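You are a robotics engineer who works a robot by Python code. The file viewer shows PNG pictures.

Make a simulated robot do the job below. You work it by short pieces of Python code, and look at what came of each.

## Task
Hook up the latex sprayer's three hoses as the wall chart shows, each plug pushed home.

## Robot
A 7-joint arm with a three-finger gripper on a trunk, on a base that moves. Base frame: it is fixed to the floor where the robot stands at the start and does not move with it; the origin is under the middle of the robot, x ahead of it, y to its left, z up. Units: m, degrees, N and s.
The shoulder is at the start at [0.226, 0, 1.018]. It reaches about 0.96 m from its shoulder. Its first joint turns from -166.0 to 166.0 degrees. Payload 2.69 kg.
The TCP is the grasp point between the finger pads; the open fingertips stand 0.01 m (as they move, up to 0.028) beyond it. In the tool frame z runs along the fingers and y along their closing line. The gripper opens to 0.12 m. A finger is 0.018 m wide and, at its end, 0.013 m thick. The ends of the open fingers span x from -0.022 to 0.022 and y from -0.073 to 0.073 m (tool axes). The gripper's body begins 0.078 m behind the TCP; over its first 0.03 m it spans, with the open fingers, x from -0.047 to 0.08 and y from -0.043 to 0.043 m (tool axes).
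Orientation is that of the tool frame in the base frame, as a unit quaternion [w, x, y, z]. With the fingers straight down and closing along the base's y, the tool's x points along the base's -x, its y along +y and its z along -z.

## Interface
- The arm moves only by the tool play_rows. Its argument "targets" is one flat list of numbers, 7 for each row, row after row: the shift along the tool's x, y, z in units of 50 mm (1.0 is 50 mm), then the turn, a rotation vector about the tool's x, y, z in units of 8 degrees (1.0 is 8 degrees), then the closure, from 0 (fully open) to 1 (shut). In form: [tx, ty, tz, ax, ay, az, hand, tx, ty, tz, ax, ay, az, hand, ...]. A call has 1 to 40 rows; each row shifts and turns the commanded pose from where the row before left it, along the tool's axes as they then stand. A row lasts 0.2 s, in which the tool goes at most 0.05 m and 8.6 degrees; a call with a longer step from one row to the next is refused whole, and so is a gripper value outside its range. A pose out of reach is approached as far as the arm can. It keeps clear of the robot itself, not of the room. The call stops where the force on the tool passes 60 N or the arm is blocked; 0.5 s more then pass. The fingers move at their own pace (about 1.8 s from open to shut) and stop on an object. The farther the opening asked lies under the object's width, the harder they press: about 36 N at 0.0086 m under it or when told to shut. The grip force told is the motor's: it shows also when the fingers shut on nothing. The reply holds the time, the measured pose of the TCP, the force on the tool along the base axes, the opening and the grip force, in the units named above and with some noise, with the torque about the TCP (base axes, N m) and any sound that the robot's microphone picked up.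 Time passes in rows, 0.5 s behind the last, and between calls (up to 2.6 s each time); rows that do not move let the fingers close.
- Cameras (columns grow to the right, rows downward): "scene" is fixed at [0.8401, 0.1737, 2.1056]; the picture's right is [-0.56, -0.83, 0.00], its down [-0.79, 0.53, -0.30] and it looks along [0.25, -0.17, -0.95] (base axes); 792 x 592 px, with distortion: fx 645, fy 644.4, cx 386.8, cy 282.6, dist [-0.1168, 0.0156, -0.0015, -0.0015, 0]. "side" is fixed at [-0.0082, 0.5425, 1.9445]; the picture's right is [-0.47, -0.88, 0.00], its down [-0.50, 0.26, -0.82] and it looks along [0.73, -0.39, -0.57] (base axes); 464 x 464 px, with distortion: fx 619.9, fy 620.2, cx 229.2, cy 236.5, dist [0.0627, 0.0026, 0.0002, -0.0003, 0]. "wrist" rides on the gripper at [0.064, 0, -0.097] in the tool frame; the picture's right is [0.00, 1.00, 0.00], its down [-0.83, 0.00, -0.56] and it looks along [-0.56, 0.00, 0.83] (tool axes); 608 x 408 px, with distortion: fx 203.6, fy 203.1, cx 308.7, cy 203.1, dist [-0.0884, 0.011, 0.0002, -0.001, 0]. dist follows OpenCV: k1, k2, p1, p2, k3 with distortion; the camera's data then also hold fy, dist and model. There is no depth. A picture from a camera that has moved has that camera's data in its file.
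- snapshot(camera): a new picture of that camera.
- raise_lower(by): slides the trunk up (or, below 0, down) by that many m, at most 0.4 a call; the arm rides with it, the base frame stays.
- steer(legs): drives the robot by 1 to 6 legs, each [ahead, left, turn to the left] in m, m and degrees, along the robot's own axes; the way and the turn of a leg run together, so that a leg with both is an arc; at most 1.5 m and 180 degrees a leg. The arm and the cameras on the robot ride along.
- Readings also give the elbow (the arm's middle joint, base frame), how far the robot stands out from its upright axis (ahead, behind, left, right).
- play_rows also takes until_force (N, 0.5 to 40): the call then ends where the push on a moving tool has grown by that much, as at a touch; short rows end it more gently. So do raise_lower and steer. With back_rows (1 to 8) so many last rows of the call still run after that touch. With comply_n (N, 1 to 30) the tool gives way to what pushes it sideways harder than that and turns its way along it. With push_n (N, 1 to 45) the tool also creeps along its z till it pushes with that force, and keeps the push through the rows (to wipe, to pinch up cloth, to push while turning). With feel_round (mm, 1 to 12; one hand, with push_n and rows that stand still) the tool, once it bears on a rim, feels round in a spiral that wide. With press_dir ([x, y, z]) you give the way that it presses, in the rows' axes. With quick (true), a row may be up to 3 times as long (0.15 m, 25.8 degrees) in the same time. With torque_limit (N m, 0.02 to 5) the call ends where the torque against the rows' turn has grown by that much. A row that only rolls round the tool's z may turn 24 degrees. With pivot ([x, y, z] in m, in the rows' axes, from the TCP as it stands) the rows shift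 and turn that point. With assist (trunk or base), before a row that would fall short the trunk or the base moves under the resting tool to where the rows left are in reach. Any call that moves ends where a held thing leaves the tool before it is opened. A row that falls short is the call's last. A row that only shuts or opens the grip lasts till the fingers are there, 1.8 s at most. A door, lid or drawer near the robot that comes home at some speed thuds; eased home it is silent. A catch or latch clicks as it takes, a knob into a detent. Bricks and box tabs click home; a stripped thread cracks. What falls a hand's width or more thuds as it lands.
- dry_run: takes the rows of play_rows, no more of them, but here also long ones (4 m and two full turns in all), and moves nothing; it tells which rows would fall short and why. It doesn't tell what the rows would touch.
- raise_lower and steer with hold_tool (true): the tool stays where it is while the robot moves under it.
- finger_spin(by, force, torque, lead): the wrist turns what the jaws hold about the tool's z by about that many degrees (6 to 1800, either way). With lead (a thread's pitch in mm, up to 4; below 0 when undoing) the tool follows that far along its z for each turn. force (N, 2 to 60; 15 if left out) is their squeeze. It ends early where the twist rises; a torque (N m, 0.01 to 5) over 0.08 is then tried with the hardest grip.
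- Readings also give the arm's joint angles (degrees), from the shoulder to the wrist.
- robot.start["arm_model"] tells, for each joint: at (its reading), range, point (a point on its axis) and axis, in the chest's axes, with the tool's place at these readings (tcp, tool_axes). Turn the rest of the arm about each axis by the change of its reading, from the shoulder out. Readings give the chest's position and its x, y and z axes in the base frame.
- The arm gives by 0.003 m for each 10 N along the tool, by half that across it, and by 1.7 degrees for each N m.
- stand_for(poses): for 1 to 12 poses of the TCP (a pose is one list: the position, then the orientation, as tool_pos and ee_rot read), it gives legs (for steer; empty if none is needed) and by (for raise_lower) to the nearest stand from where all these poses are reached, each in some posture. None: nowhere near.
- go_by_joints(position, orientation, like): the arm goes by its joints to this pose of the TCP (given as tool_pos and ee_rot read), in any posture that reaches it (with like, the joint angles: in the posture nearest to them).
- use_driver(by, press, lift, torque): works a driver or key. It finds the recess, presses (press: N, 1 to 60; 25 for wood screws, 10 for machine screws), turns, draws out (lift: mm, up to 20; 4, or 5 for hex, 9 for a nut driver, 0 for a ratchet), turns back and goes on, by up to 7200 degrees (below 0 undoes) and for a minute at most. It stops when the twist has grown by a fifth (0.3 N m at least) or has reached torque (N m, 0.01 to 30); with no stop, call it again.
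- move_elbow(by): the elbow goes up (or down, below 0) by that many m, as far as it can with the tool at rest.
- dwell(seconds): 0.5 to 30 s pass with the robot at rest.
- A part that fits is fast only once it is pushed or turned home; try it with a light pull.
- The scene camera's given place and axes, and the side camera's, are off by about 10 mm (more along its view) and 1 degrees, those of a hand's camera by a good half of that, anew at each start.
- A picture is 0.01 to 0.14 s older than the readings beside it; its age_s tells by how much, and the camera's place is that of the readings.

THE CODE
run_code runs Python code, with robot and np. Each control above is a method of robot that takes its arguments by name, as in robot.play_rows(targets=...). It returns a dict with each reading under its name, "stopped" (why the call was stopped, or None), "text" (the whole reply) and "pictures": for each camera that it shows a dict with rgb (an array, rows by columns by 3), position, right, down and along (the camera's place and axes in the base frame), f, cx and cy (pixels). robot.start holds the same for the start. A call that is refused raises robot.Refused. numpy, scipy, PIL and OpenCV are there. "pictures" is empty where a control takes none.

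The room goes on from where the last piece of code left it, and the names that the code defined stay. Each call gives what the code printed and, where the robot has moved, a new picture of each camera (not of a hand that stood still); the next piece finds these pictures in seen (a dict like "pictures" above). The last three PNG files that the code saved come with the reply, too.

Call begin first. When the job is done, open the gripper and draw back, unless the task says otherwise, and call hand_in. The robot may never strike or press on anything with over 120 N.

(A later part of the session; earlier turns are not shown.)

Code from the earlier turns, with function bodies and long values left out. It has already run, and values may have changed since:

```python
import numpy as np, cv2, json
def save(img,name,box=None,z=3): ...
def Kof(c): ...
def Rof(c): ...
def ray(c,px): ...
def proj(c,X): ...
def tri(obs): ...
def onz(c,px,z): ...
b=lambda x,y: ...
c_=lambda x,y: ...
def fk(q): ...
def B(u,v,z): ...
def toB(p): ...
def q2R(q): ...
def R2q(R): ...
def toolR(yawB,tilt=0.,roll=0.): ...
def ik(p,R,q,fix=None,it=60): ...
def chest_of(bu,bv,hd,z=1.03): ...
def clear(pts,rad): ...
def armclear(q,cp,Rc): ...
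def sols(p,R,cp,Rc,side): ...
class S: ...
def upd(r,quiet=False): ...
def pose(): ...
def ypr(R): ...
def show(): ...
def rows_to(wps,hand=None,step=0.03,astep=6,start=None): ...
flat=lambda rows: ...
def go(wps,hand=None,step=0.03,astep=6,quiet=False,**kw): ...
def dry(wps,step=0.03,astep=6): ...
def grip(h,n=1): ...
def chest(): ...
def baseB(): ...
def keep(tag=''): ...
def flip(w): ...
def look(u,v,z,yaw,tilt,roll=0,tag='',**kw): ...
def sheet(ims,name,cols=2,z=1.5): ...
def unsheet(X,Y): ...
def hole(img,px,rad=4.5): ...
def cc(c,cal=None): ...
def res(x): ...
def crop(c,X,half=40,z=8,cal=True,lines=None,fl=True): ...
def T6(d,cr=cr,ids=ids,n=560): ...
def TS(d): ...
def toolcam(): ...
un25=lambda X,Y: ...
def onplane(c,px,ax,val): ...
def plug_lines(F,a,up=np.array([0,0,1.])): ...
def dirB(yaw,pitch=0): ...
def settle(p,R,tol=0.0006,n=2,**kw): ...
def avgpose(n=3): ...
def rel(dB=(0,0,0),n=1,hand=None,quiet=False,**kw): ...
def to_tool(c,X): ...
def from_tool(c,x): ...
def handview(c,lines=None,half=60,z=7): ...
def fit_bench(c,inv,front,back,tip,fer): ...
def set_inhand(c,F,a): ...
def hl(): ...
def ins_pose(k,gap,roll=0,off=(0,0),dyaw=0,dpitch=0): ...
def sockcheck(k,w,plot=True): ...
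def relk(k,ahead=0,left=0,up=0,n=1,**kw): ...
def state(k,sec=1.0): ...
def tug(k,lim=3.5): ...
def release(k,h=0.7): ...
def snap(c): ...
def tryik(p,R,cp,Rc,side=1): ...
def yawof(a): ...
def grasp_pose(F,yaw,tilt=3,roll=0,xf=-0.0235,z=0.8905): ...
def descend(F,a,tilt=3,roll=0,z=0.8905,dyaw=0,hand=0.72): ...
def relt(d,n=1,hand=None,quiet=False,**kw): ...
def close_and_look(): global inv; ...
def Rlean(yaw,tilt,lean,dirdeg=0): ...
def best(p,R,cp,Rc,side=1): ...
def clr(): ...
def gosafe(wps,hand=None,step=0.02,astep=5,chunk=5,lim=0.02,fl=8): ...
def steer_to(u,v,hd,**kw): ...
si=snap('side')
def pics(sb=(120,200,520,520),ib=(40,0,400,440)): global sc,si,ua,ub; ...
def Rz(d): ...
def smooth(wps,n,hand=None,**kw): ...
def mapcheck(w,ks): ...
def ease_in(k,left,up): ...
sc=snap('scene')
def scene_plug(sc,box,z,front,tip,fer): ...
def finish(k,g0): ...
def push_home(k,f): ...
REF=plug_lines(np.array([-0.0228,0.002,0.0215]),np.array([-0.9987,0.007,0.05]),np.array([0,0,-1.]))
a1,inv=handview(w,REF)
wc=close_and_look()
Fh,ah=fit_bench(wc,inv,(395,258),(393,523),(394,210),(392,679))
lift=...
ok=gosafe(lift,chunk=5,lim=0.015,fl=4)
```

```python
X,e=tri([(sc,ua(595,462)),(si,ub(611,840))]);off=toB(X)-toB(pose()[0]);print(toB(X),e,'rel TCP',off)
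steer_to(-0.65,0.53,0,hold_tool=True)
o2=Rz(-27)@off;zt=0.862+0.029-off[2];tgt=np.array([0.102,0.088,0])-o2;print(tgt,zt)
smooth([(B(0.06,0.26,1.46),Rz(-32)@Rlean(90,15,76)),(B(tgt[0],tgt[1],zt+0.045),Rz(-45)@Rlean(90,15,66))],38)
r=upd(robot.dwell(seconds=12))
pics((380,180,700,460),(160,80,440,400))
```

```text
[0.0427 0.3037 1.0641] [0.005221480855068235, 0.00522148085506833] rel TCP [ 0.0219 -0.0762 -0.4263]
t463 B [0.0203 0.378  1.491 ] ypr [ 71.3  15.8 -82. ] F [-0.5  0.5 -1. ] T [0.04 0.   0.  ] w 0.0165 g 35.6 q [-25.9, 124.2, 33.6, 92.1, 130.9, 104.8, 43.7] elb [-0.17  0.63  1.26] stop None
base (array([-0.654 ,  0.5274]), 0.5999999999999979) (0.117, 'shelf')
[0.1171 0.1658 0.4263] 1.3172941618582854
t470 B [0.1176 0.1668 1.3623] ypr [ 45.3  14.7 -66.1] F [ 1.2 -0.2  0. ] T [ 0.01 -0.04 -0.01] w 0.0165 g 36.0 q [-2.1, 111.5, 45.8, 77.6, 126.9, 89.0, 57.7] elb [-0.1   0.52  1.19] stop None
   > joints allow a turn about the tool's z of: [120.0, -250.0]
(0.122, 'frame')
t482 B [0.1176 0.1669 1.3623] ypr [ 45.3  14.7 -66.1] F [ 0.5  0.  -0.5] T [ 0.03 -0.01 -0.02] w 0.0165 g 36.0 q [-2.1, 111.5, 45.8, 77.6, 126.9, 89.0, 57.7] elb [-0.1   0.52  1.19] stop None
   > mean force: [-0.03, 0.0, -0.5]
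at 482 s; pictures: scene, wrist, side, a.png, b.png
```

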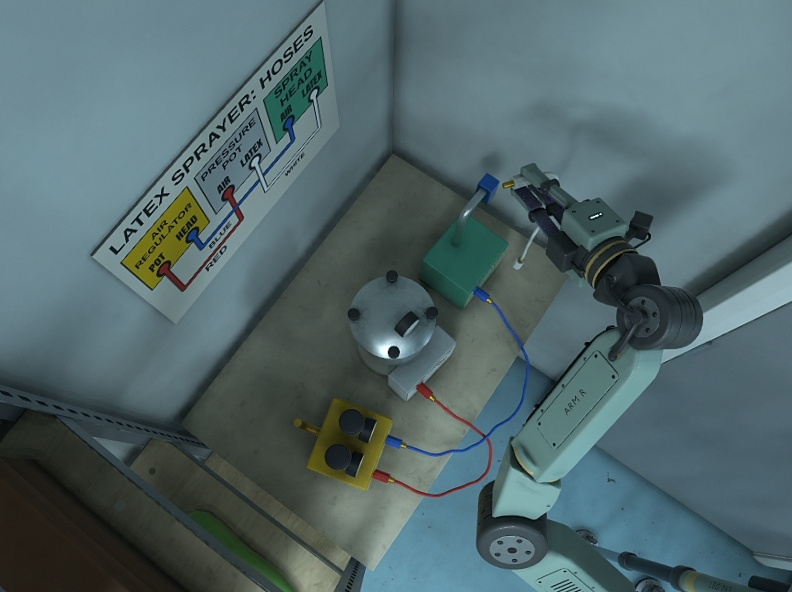

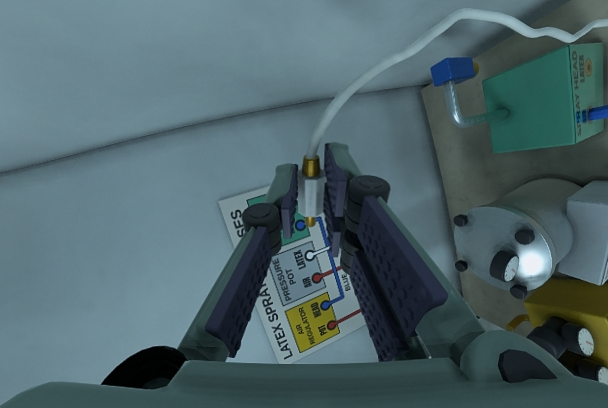

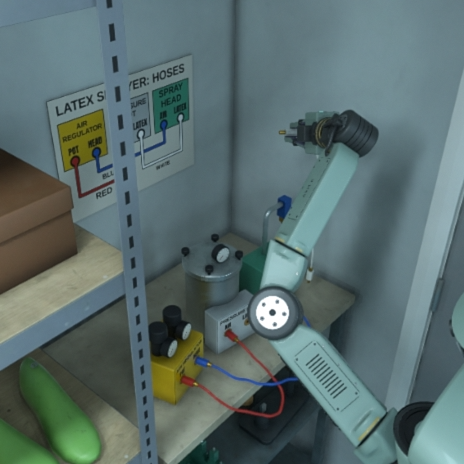

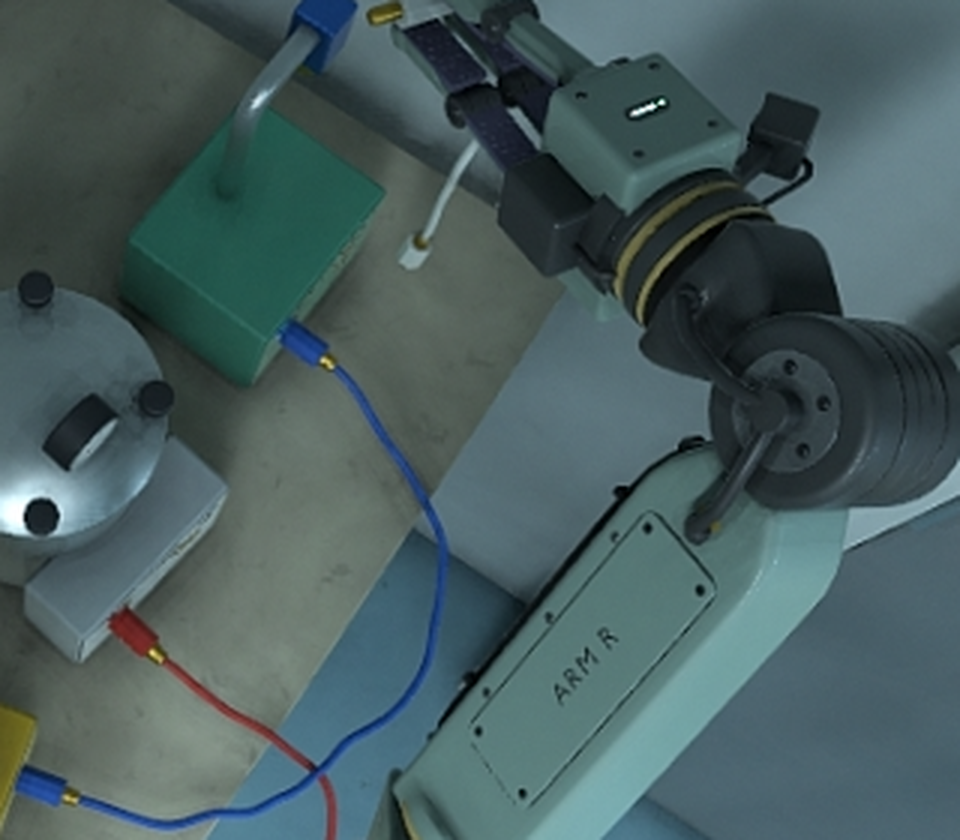

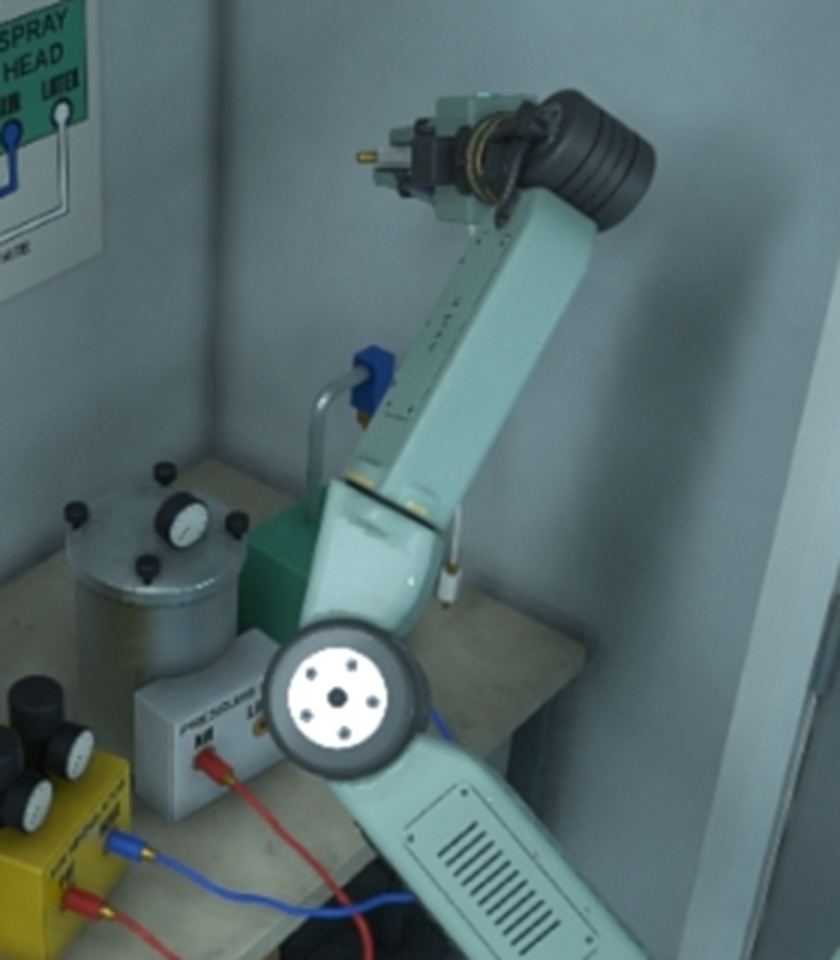

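```python
X,e=tri([(sc,ua(413,254)),(si,ub(449,586))]);print(toB(X),e)
dz=toB(X)[2]-0.029-0.862;z0=toB(pose()[0])[2]-dz;print(z0)
smooth([(B(0.122,0.160,z0),Rz(-45)@Rlean(90,15,60)),(B(0.09,0.20,z0-0.04),Rz(-45)@Rlean(90,15,52)),(B(0.055,0.25,z0-0.125),Rz(-46)@Rlean(90,15,34))],40)
r=upd(robot.dwell(seconds=1))
pics((380,180,700,460),(160,80,440,400))
```

```text
[0.1022 0.0957 0.925 ] [0.006118074253594123, 0.006118074253594183]
1.3282816265526285
t490 B [0.0548 0.2485 1.2035] ypr [ 44.   15.4 -34. ] F [ 0.2 -0.3 -0.8] T [-0.01 -0.02  0.02] w 0.0165 g 35.6 q [-15.8, 111.1, 53.3, 92.3, 99.3, 105.9, 55.6] elb [-0.1   0.59  1.18] stop None
   > joints allow a turn about the tool's z of: [110.0, -230.0]
(0.102, 'shelf')
t492 B [0.0549 0.2484 1.2035] ypr [ 44.   15.4 -34. ] F [ 0.5  0.5 -0.2] T [ 0.02  0.02 -0.02] w 0.0165 g 36.1 q [-15.8, 111.1, 53.3, 92.3, 99.3, 105.9, 55.6] elb [-0.1   0.59  1.18] stop None
   > mean force: [-0.29, -0.15, -0.21]
at 492 s; pictures: scene, wrist, side, a.png, b.png
```

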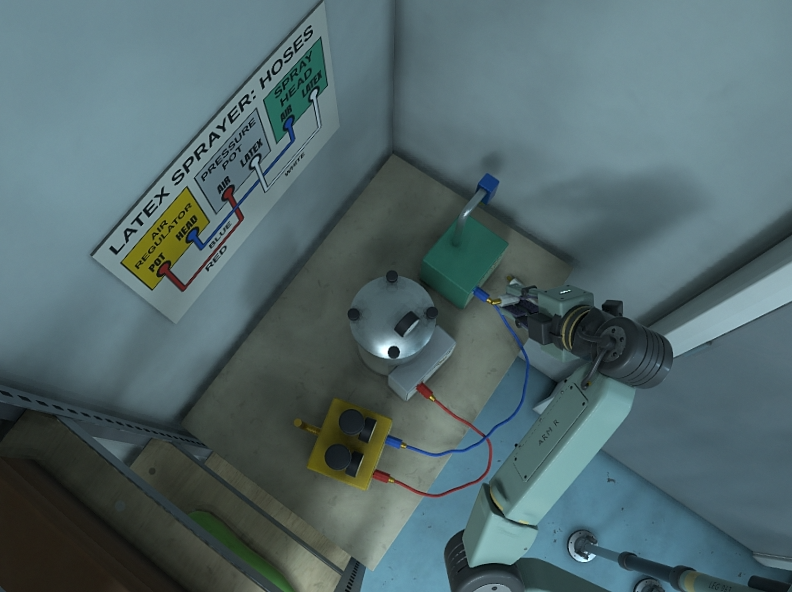

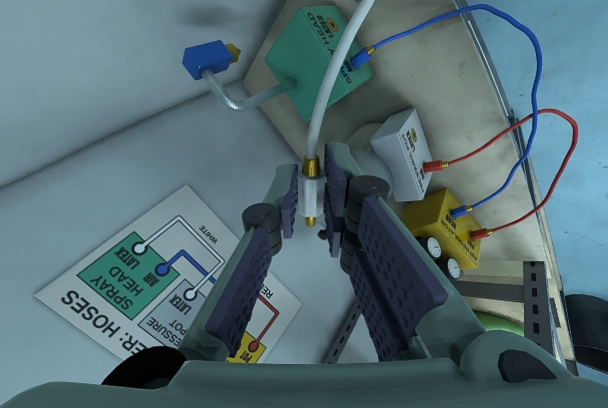

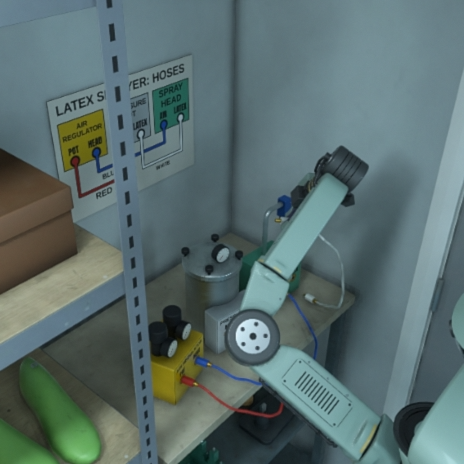

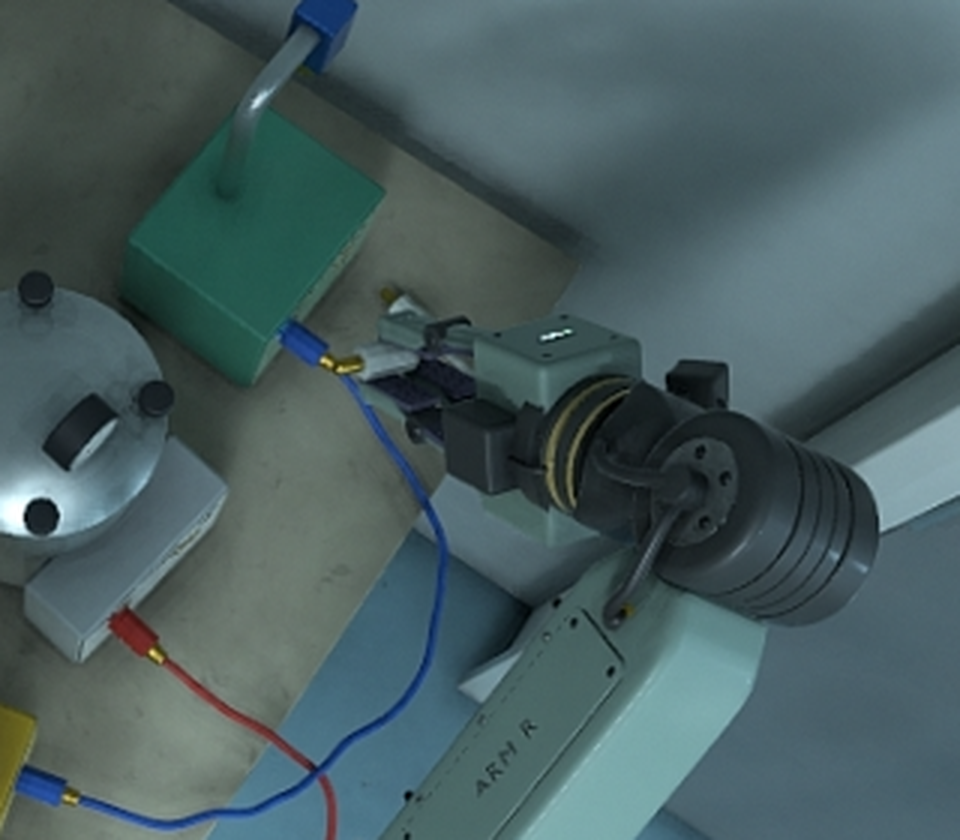

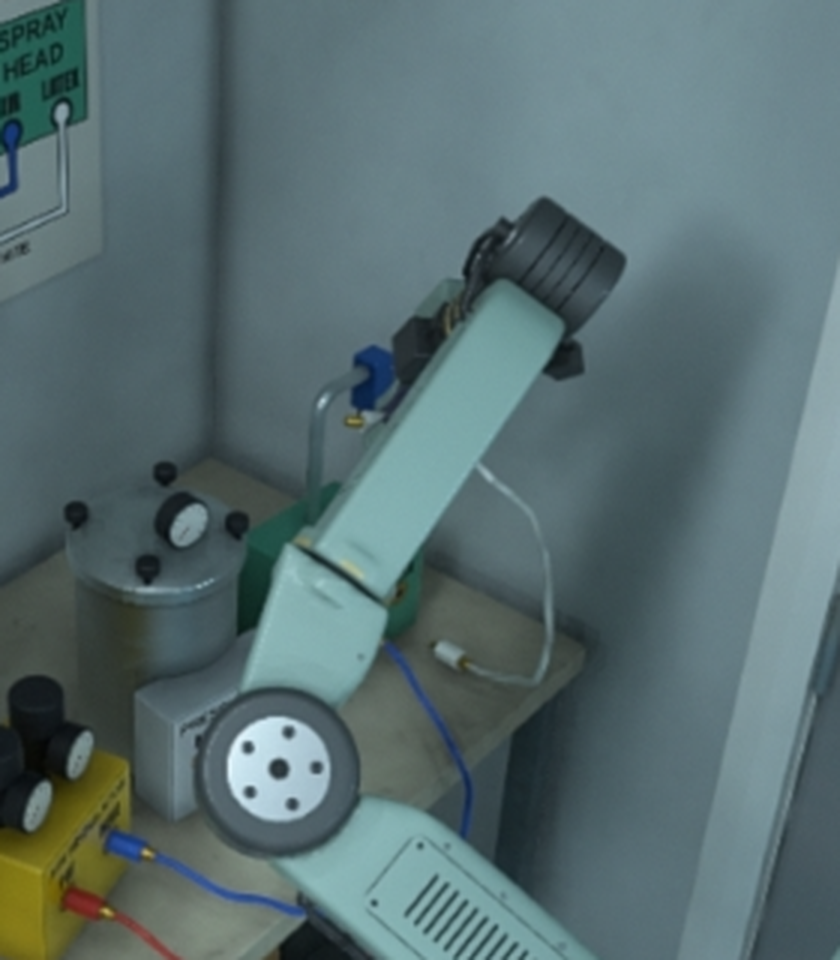

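```python
smooth([(B(0.05,0.31,1.09),Rz(-65)@Rlean(90,12,12)),(B(0.045,0.338,1.0),toolR(2,5))],40)
r=upd(robot.dwell(seconds=1))
pics((380,200,660,500),(160,160,440,440))
```

```text
t500 B [0.046  0.3404 0.9999] ypr [ 2.   4.9 -0.3] F [0.3 0.2 0.2] T [ 0.    0.03 -0.01] w 0.0165 g 36.1 q [-28.8, 107.3, 75.2, 97.4, 75.2, 100.2, 106.4] elb [-0.11  0.66  1.15] stop None
   > joints allow a turn about the tool's z of: [60.0, -280.0]
(0.055, 'shelf')
t501 B [0.046  0.3404 0.9998] ypr [ 2.   4.9 -0.3] F [ 0.9  0.2 -0.7] T [0. 0. 0.] w 0.0165 g 35.5 q [-28.8, 107.3, 75.2, 97.4, 75.3, 100.1, 106.4] elb [-0.11  0.66  1.15] stop None
   > mean force: [0.21, 0.07, -0.41]
at 501 s; pictures: scene, wrist, side, a.png, b.png
```

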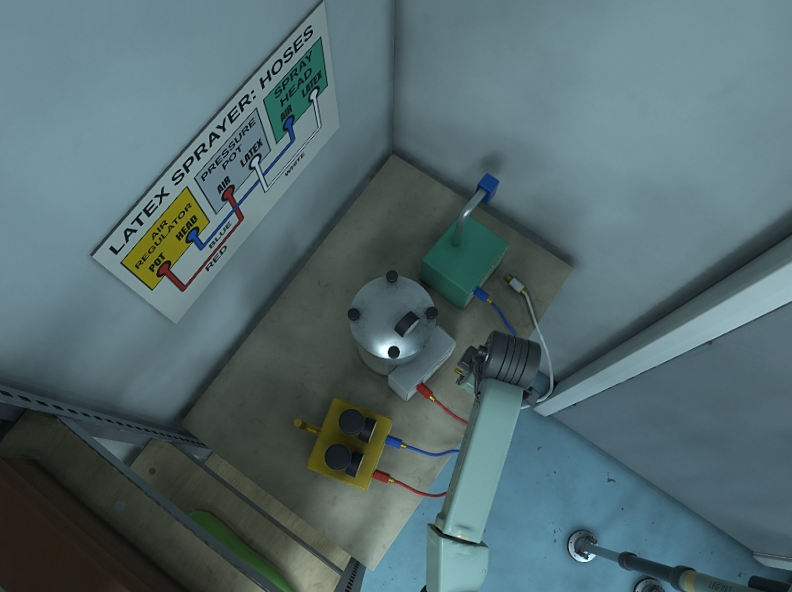

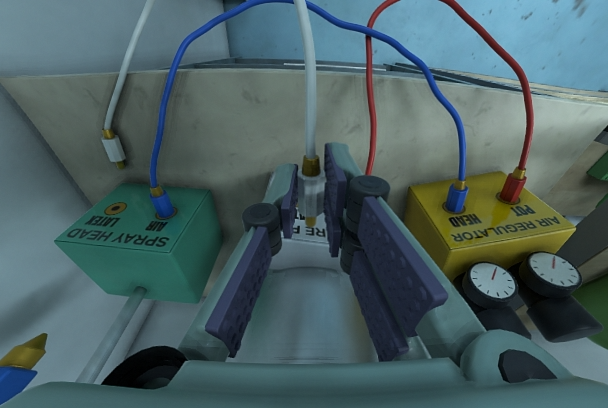

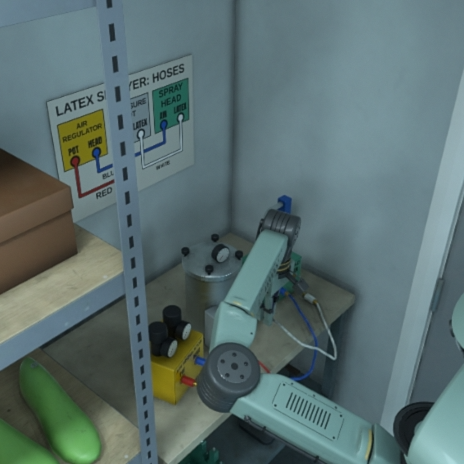

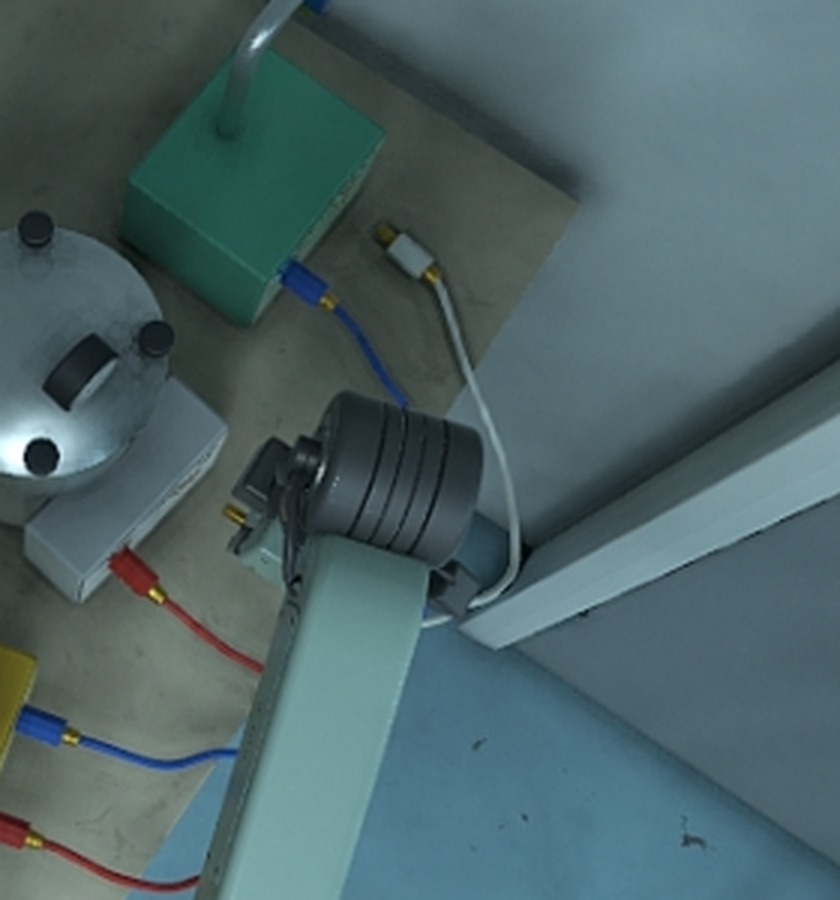

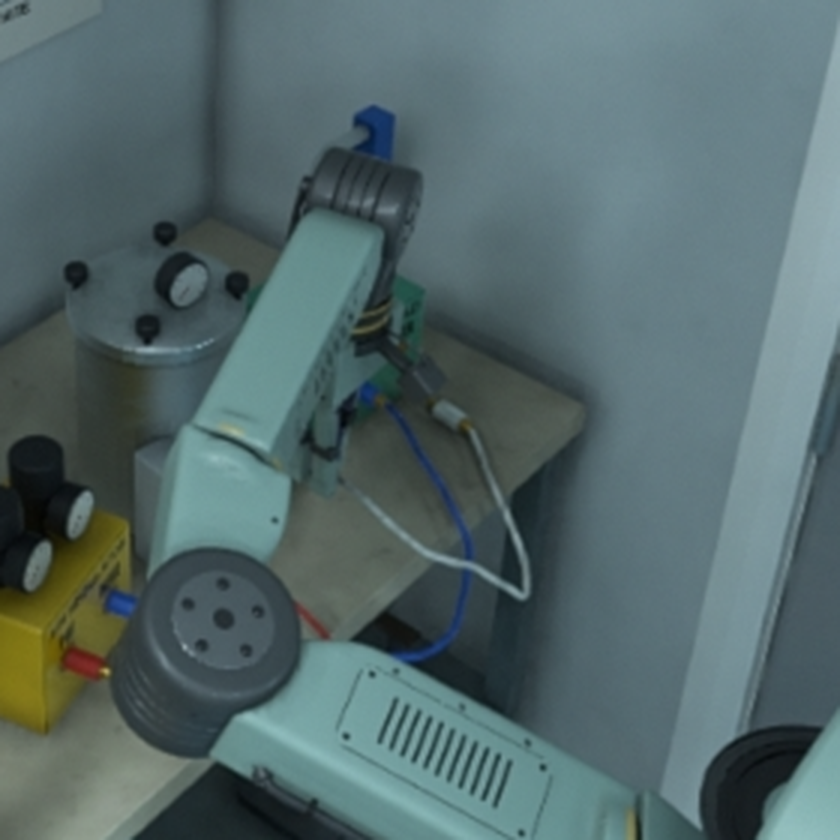

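```python
pi_,Ri=ins_pose(4,0.036,off=(0,0.0015))
smooth([(pi_+[0,0,0.02],Ri),(pi_,Ri)],22)
state(4);w=keep('s4pre');sockcheck(4,w)
sheet([handview(w,hl(),70,6)[0],handview(w,None,70,6)[0]],'a.png',2,1)
```

```text
t505 B [0.0521 0.3354 0.9365] ypr [-9.   3.3  0.2] F [ 0.1 -0.  -0.3] T [-0.01  0.06  0.01] w 0.0165 g 35.9 q [-28.2, 101.8, 79.7, 99.0, 79.6, 96.9, 117.0] elb [-0.1   0.66  1.11] stop None
   > joints allow a turn about the tool's z of: [50.0, -290.0]
(0.046, 'pot')
gap 0.0358 left -0.0006 up 0.0001 | force along -0.2 left 0.4 up -0.3 | w 0.0165
px pred [312.2163 243.5352] seen [311.4 243.9] r 4.9 | seen-model [-0.0001 -0.0007  0.0003]
tip->seen socket: ahead 0.0209 left 0.0010 up -0.0004 | model: left 0.0017 up -0.0007 | yaw err -0.1 pitch 0.2
at 506 s; pictures: scene, wrist, side, a.png
```

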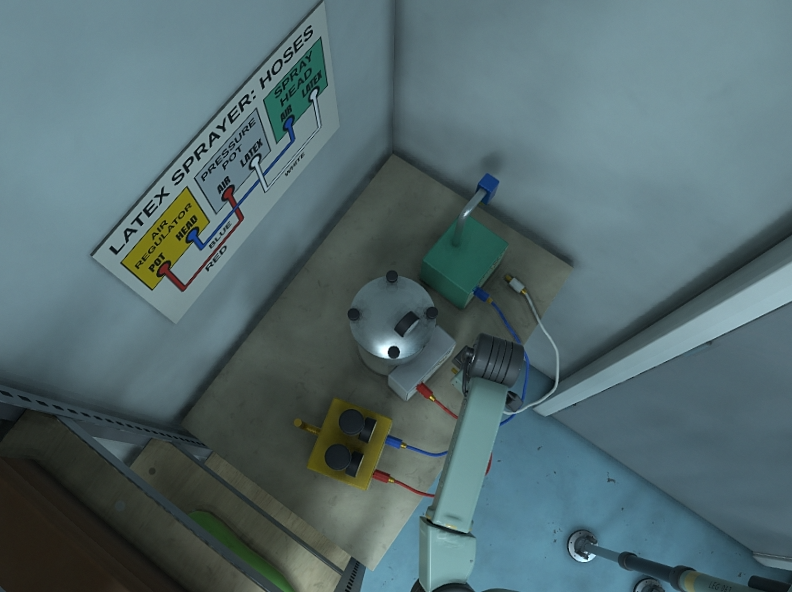

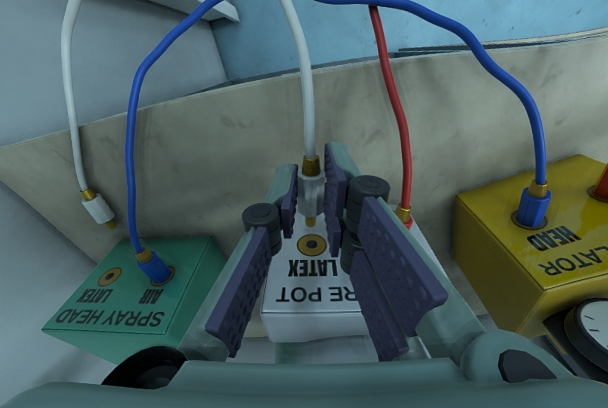

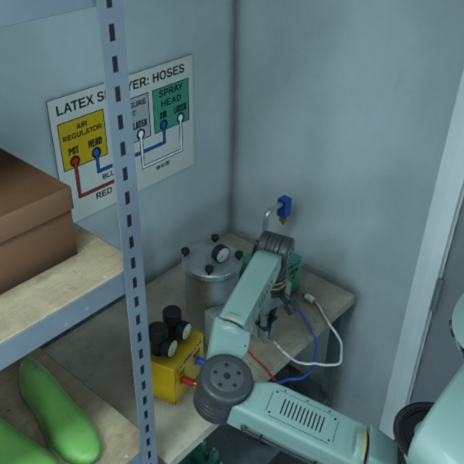

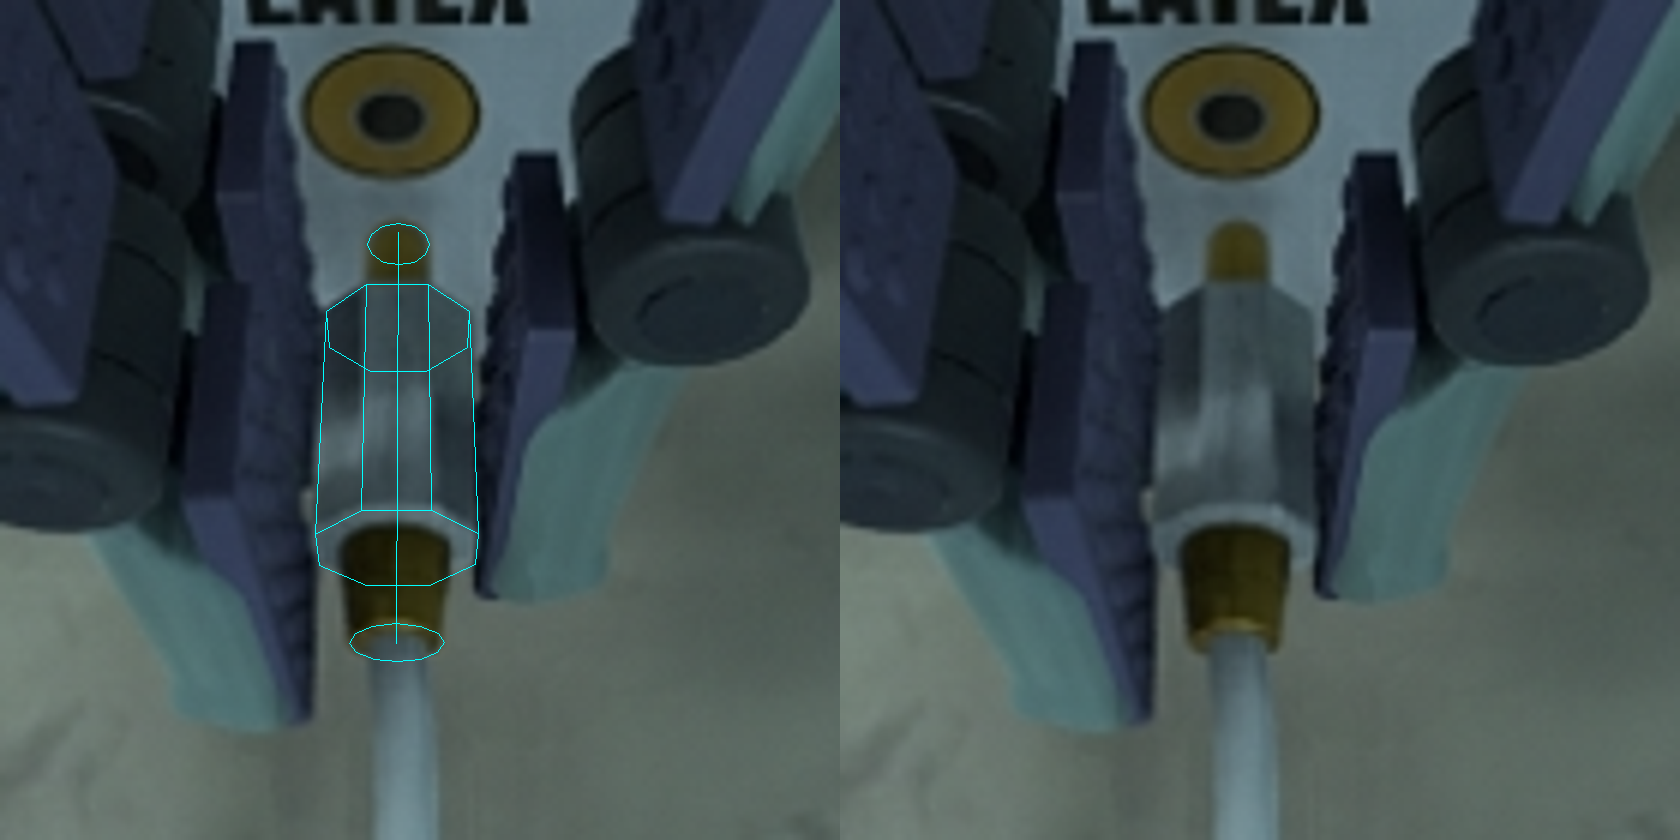

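```python
g,f=ease_in(4,0.0008,0.0)
if g<0.0085:
    ok=push_home(4,f);print(ok)
```

```text
gap 0.0222 left -0.0007 up 0.0002 | force along -0.0 left 0.1 up -0.4 | w 0.0165
px pred [311.0767 230.9655] seen [310.9 231.3] r 4.9 | seen-model [-0.     -0.0001  0.0003]
tip->seen socket: ahead 0.0061 left 0.0006 up 0.0004 | model: left 0.0007 up 0.0001 | yaw err -0.3 pitch 0.2
t513 B [0.0824 0.3309 0.9366] ypr [-9.   2.7  0.4] F [ 0.8  1.6 -0.1] T [ 0.02 -0.02  0.02] w 0.0165 g 35.7 q [-25.2, 101.7, 81.0, 91.8, 80.5, 97.4, 121.3] elb [-0.09  0.64  1.11] stop stopped in row 20: the force on the tool changed by as much as was asked; the commanded pose now lies on the row's line, as far along as the tool got
   > joints allow a turn about the tool's z of: [50.0, -300.0]
   > stopped in row 20: the force on the tool changed by as much as was asked; the commanded pose now lies on the row's line, as far along as the tool got
gap 0.0052 left -0.0006 up -0.0001 | force along 0.3 left 0.6 up -0.1 | w 0.0165
t519 B [0.0895 0.3312 0.9373] ypr [-9.   1.8  0.5] F [-13.4   4.8  -3.4] T [0.13 0.3  0.11] w 0.0165 g 36.3 q [-24.1, 101.7, 81.4, 89.3, 80.2, 98.0, 122.7] elb [-0.09  0.64  1.11] stop None
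   > joints allow a turn about the tool's z of: [50.0, -300.0]
   > heard: snap
gap -0.0015 left 0.0008 up 0.0004 | force along -14.2 left 3.0 up -2.4 | w 0.0165
gap -0.0015 left 0.0008 up 0.0003 | force along -6.1 left 2.3 up -0.1 | w 0.0165
gap -0.0015 left 0.0008 up 0.0002 | force along -2.4 left 1.5 up -2.0 | w 0.0165
gap -0.0015 left 0.0008 up 0.0002 | force along -0.1 left 1.0 up -0.5 | w 0.0165
gap -0.0015 left 0.0008 up 0.0002 | force along -0.3 left 0.5 up -0.6 | w 0.0165
gap -0.0004 left -0.0014 up -0.0004 | force along 3.7 left 2.4 up -2.1 | w 0.0165
gap -0.0004 left -0.0014 up -0.0004 | force along 3.8 left 2.4 up -1.7 | w 0.0165
gap -0.0002 left -0.0012 up -0.0005 | force along 7.6 left 0.1 up -0.2 | w 0.0165
gap -0.0003 left -0.0012 up -0.0005 | force along -0.2 left 1.0 up 0.2 | w 0.0165
t530 B [0.0883 0.3307 0.9356] ypr [-8.9  3.   0.2] F [ 0.7 -0.2 -0.6] T [-0.   -0.03 -0.03] w 0.0329 g 0.0 q [-24.9, 101.6, 81.2, 90.7, 80.8, 97.0, 122.1] elb [-0.09  0.65  1.11] stop None
   > mean force: [-0.03, 0.15, -0.04]
   > joints allow a turn about the tool's z of: [50.0, -300.0]
t532 B [0.0716 0.3342 0.9812] ypr [-8.9  3.   0.2] F [0.  0.  0.6] T [ 0.02  0.   -0.01] w 0.0329 g 0.0 q [-25.7, 105.0, 77.5, 91.3, 77.1, 100.4, 121.0] elb [-0.1   0.65  1.13] stop None
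   > joints allow a turn about the tool's z of: [50.0, -300.0]
True
at 532 s; pictures: scene, wrist, side, a.png
```

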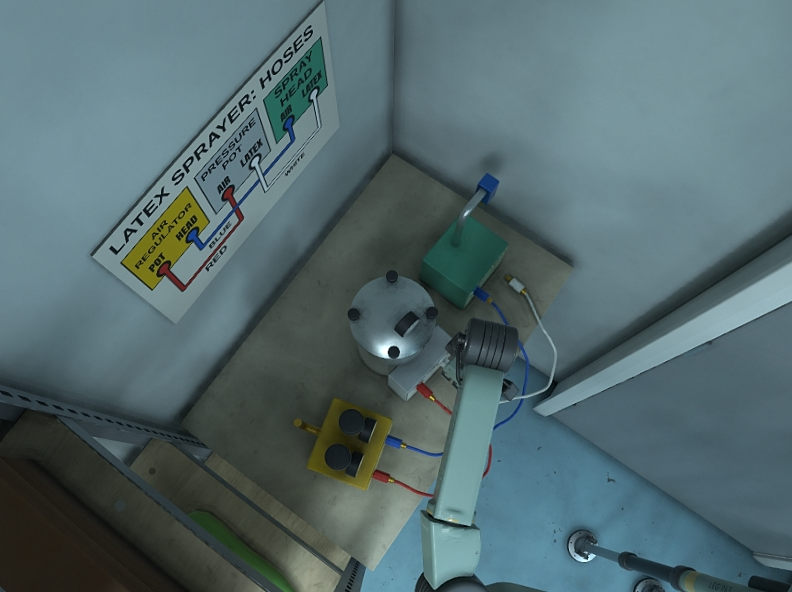

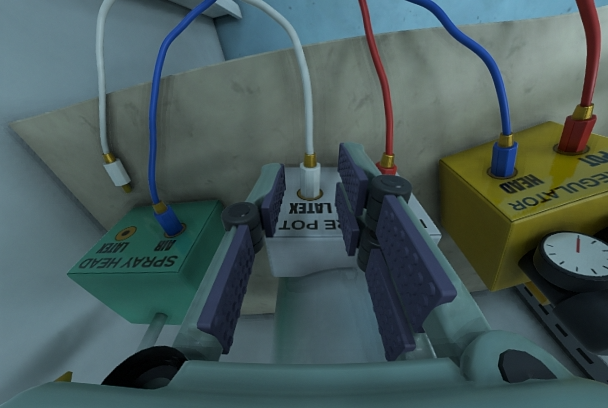

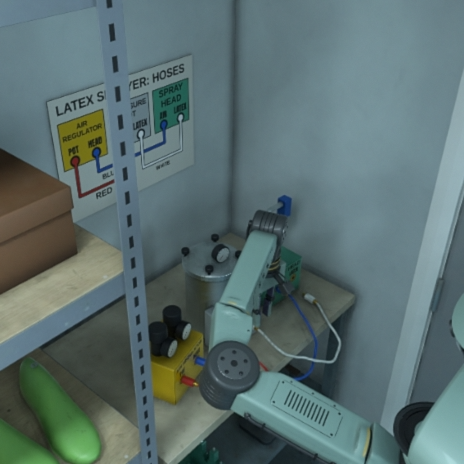

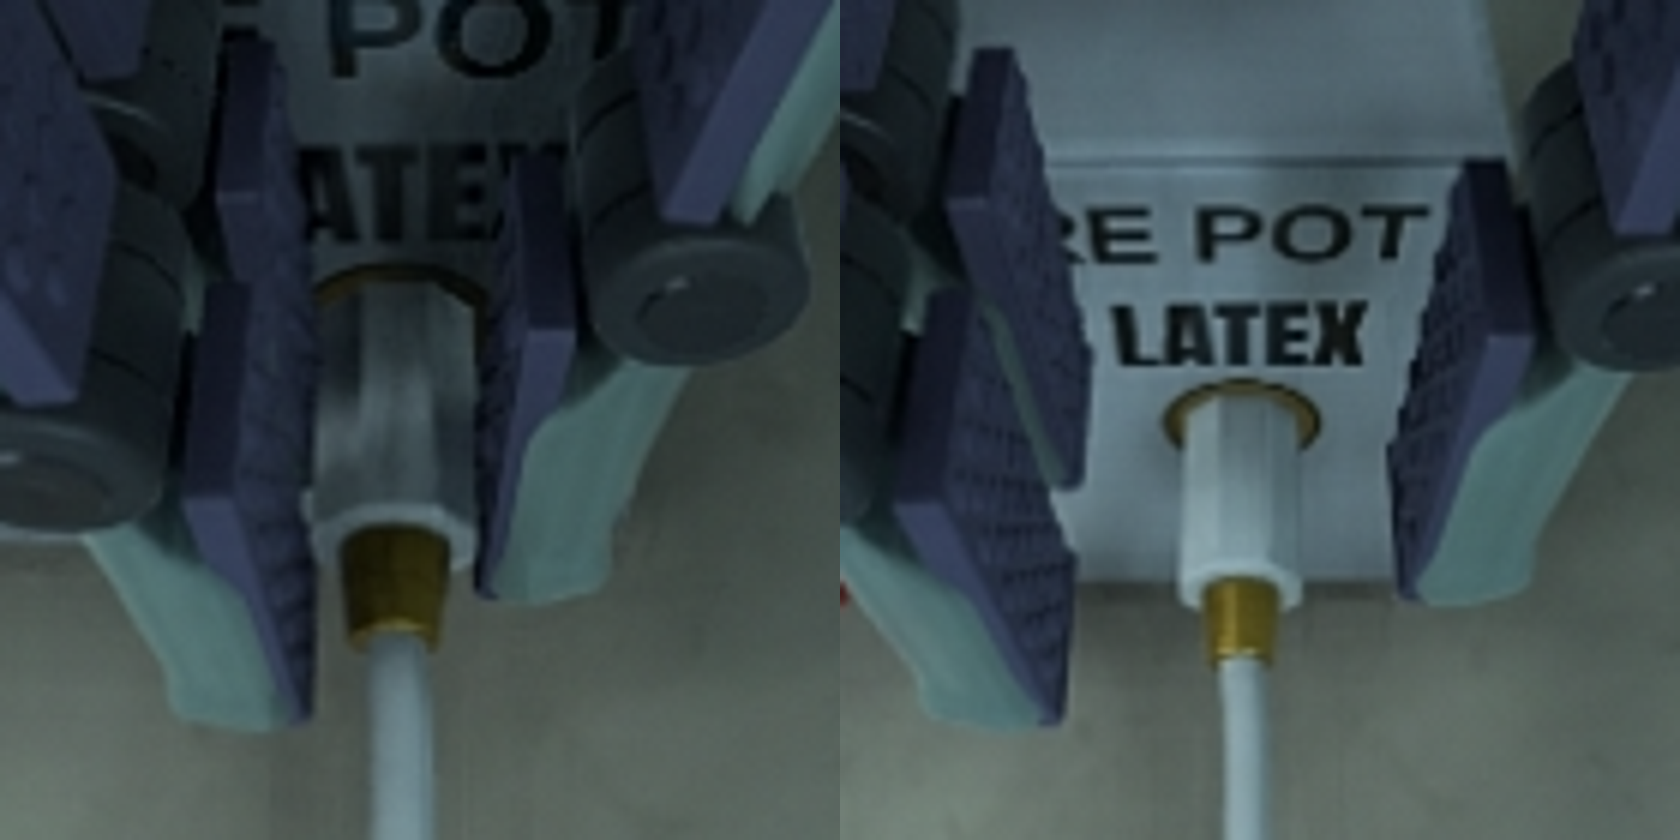

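```python
F,a=scene_plug(sc,(380,200),3,(395,242),(381,233),(438,279))
pg,Rg,zz=grasp_pose(F,yawof(a),3,0);print(toB(pg))
ok=gosafe([(B(0.05,0.30,1.0),toolR(-9,3)),(pg+[0,0,0.10],Rg),(pg+[0,0,0.045],Rg)],hand=0.74,step=0.02,chunk=5,lim=0.015)
avgpose(2);show()
w=keep('wh2')
a1,inv=crop(w,F-a*0.012,50,8,lines=plug_lines(F,a));a2,_=crop(w,F-a*0.012,50,8)
sheet([a2,a1],'a.png',2,1)
```

```text
F [0.0894 0.1028 0.8703] yaw -6.502692899680046
[0.0647 0.1038 0.8905]
   [0.052 0.259 0.999] [-16. 107.  78.  86.  76. 101. 116.] elb [-0.09  0.59  1.15] (0.048, 'pot') F 1.2
   [0.062 0.16  0.994] [  1. 108.  83.  70.  78. 101. 115.] elb [-0.08  0.49  1.15] (0.084, 'noz') F 1.3
   [0.065 0.105 0.955] [ 10. 104.  87.  61.  81.  98. 115.] elb [-0.09  0.43  1.12] (0.063, 'right') F 1.3
   [0.063 0.103 0.936] [ 10. 103.  88.  63.  82.  97. 114.] elb [-0.09  0.43  1.12] (0.062, 'right') F 0.6
t538 B [0.0629 0.1036 0.9363] ypr [-6.9  2.8  0.2] F [ 0.7 -0.2  0.6] T [-0.04 -0.01 -0.02] w 0.0308 g 0.1 q [9.8, 103.0, 87.9, 62.7, 81.9, 96.7, 114.2] elb [-0.09  0.43  1.12] stop None
   > mean force: [-0.13, -0.14, -0.16]
at 538 s; pictures: scene, wrist, side, a.png
```

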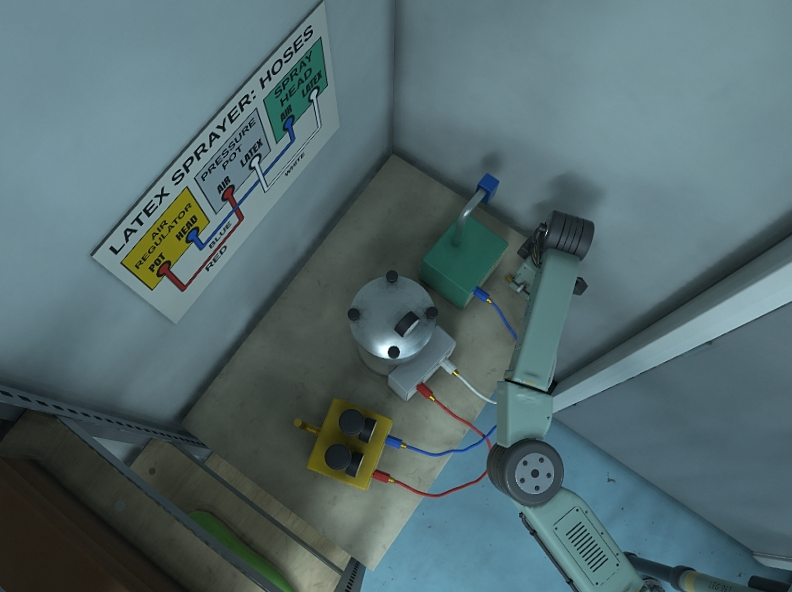

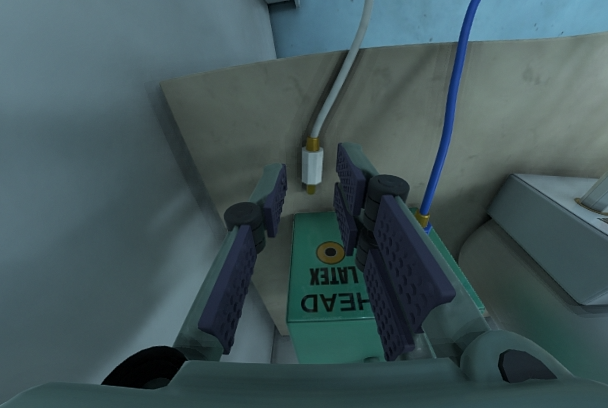

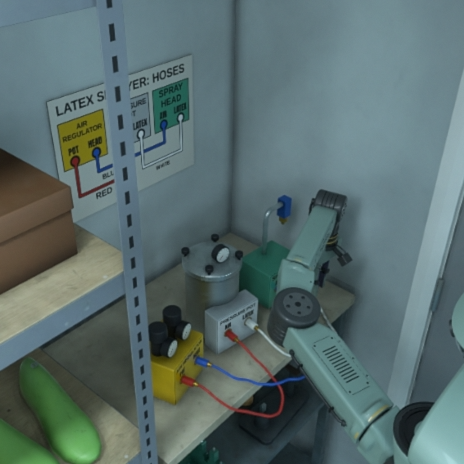

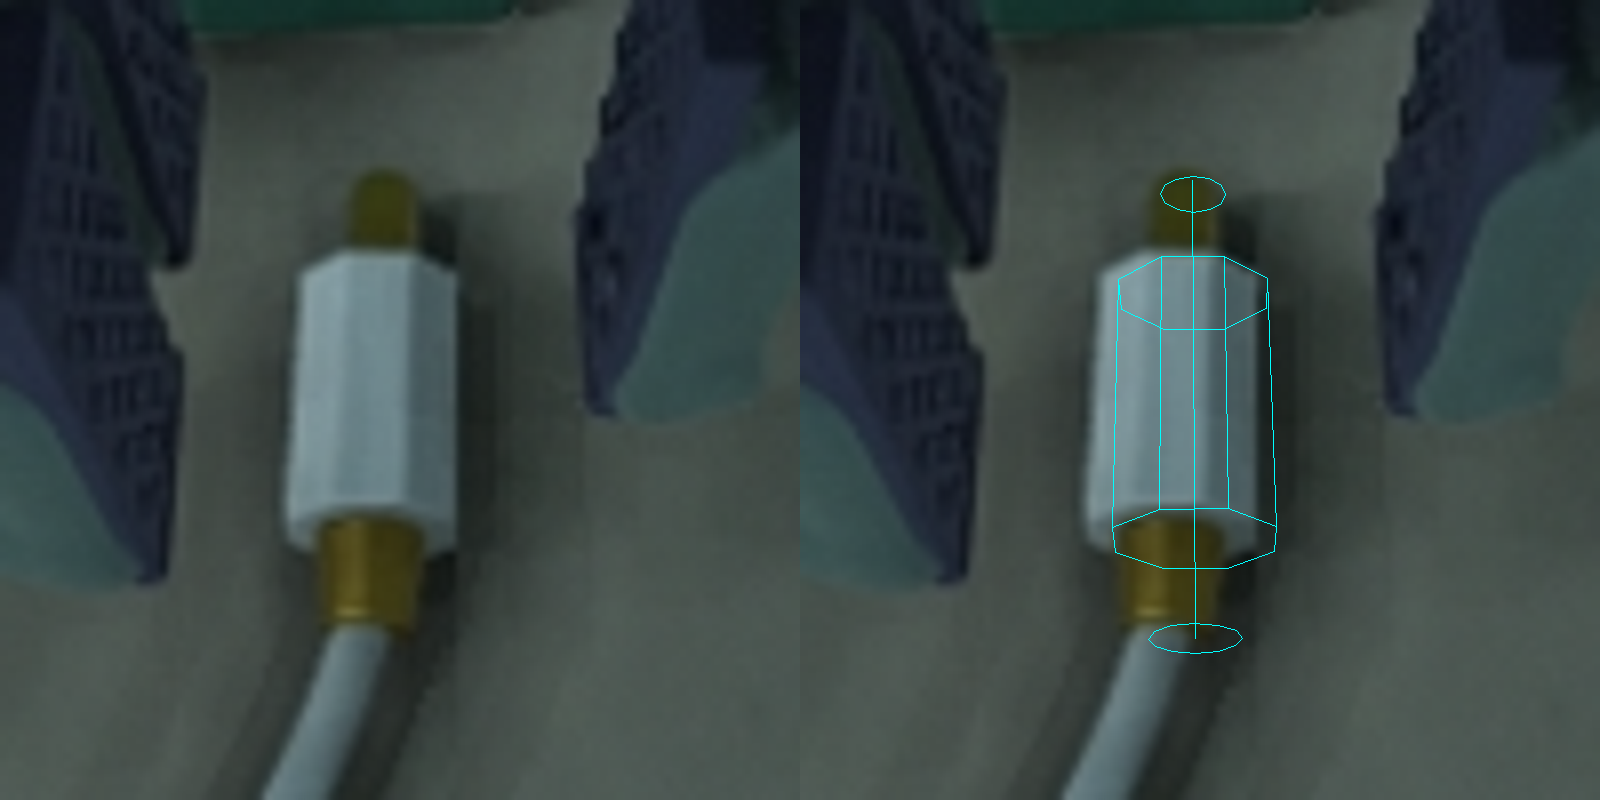

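```python
F,a=fit_bench(w,inv,(378,251),(371,502),(383,190),(368,630))
w=descend(F,a,z=0.8905,hand=0.74);print(clr())
a1,inv=handview(w,REF);sheet([a1],'a.png',1,1)
```

```text
F [0.09   0.1042 0.8703] yaw -8.210227561577907 len 0.027942801590821003
t542 B [0.0649 0.1031 0.8907] ypr [-8.2  3.  -0.1] F [ 0.5  0.2 -0.6] T [ 0.01  0.02 -0.03] w 0.0308 g 0.1 q [8.6, 99.7, 89.8, 65.2, 83.9, 92.9, 114.5] elb [-0.08  0.44  1.09] stop None
   > joints allow a turn about the tool's z of: [50.0, -290.0]
F in tool [-0.0228  0.0029  0.0223]
(0.037, 'head')
at 543 s; pictures: scene, wrist, side, a.png
```

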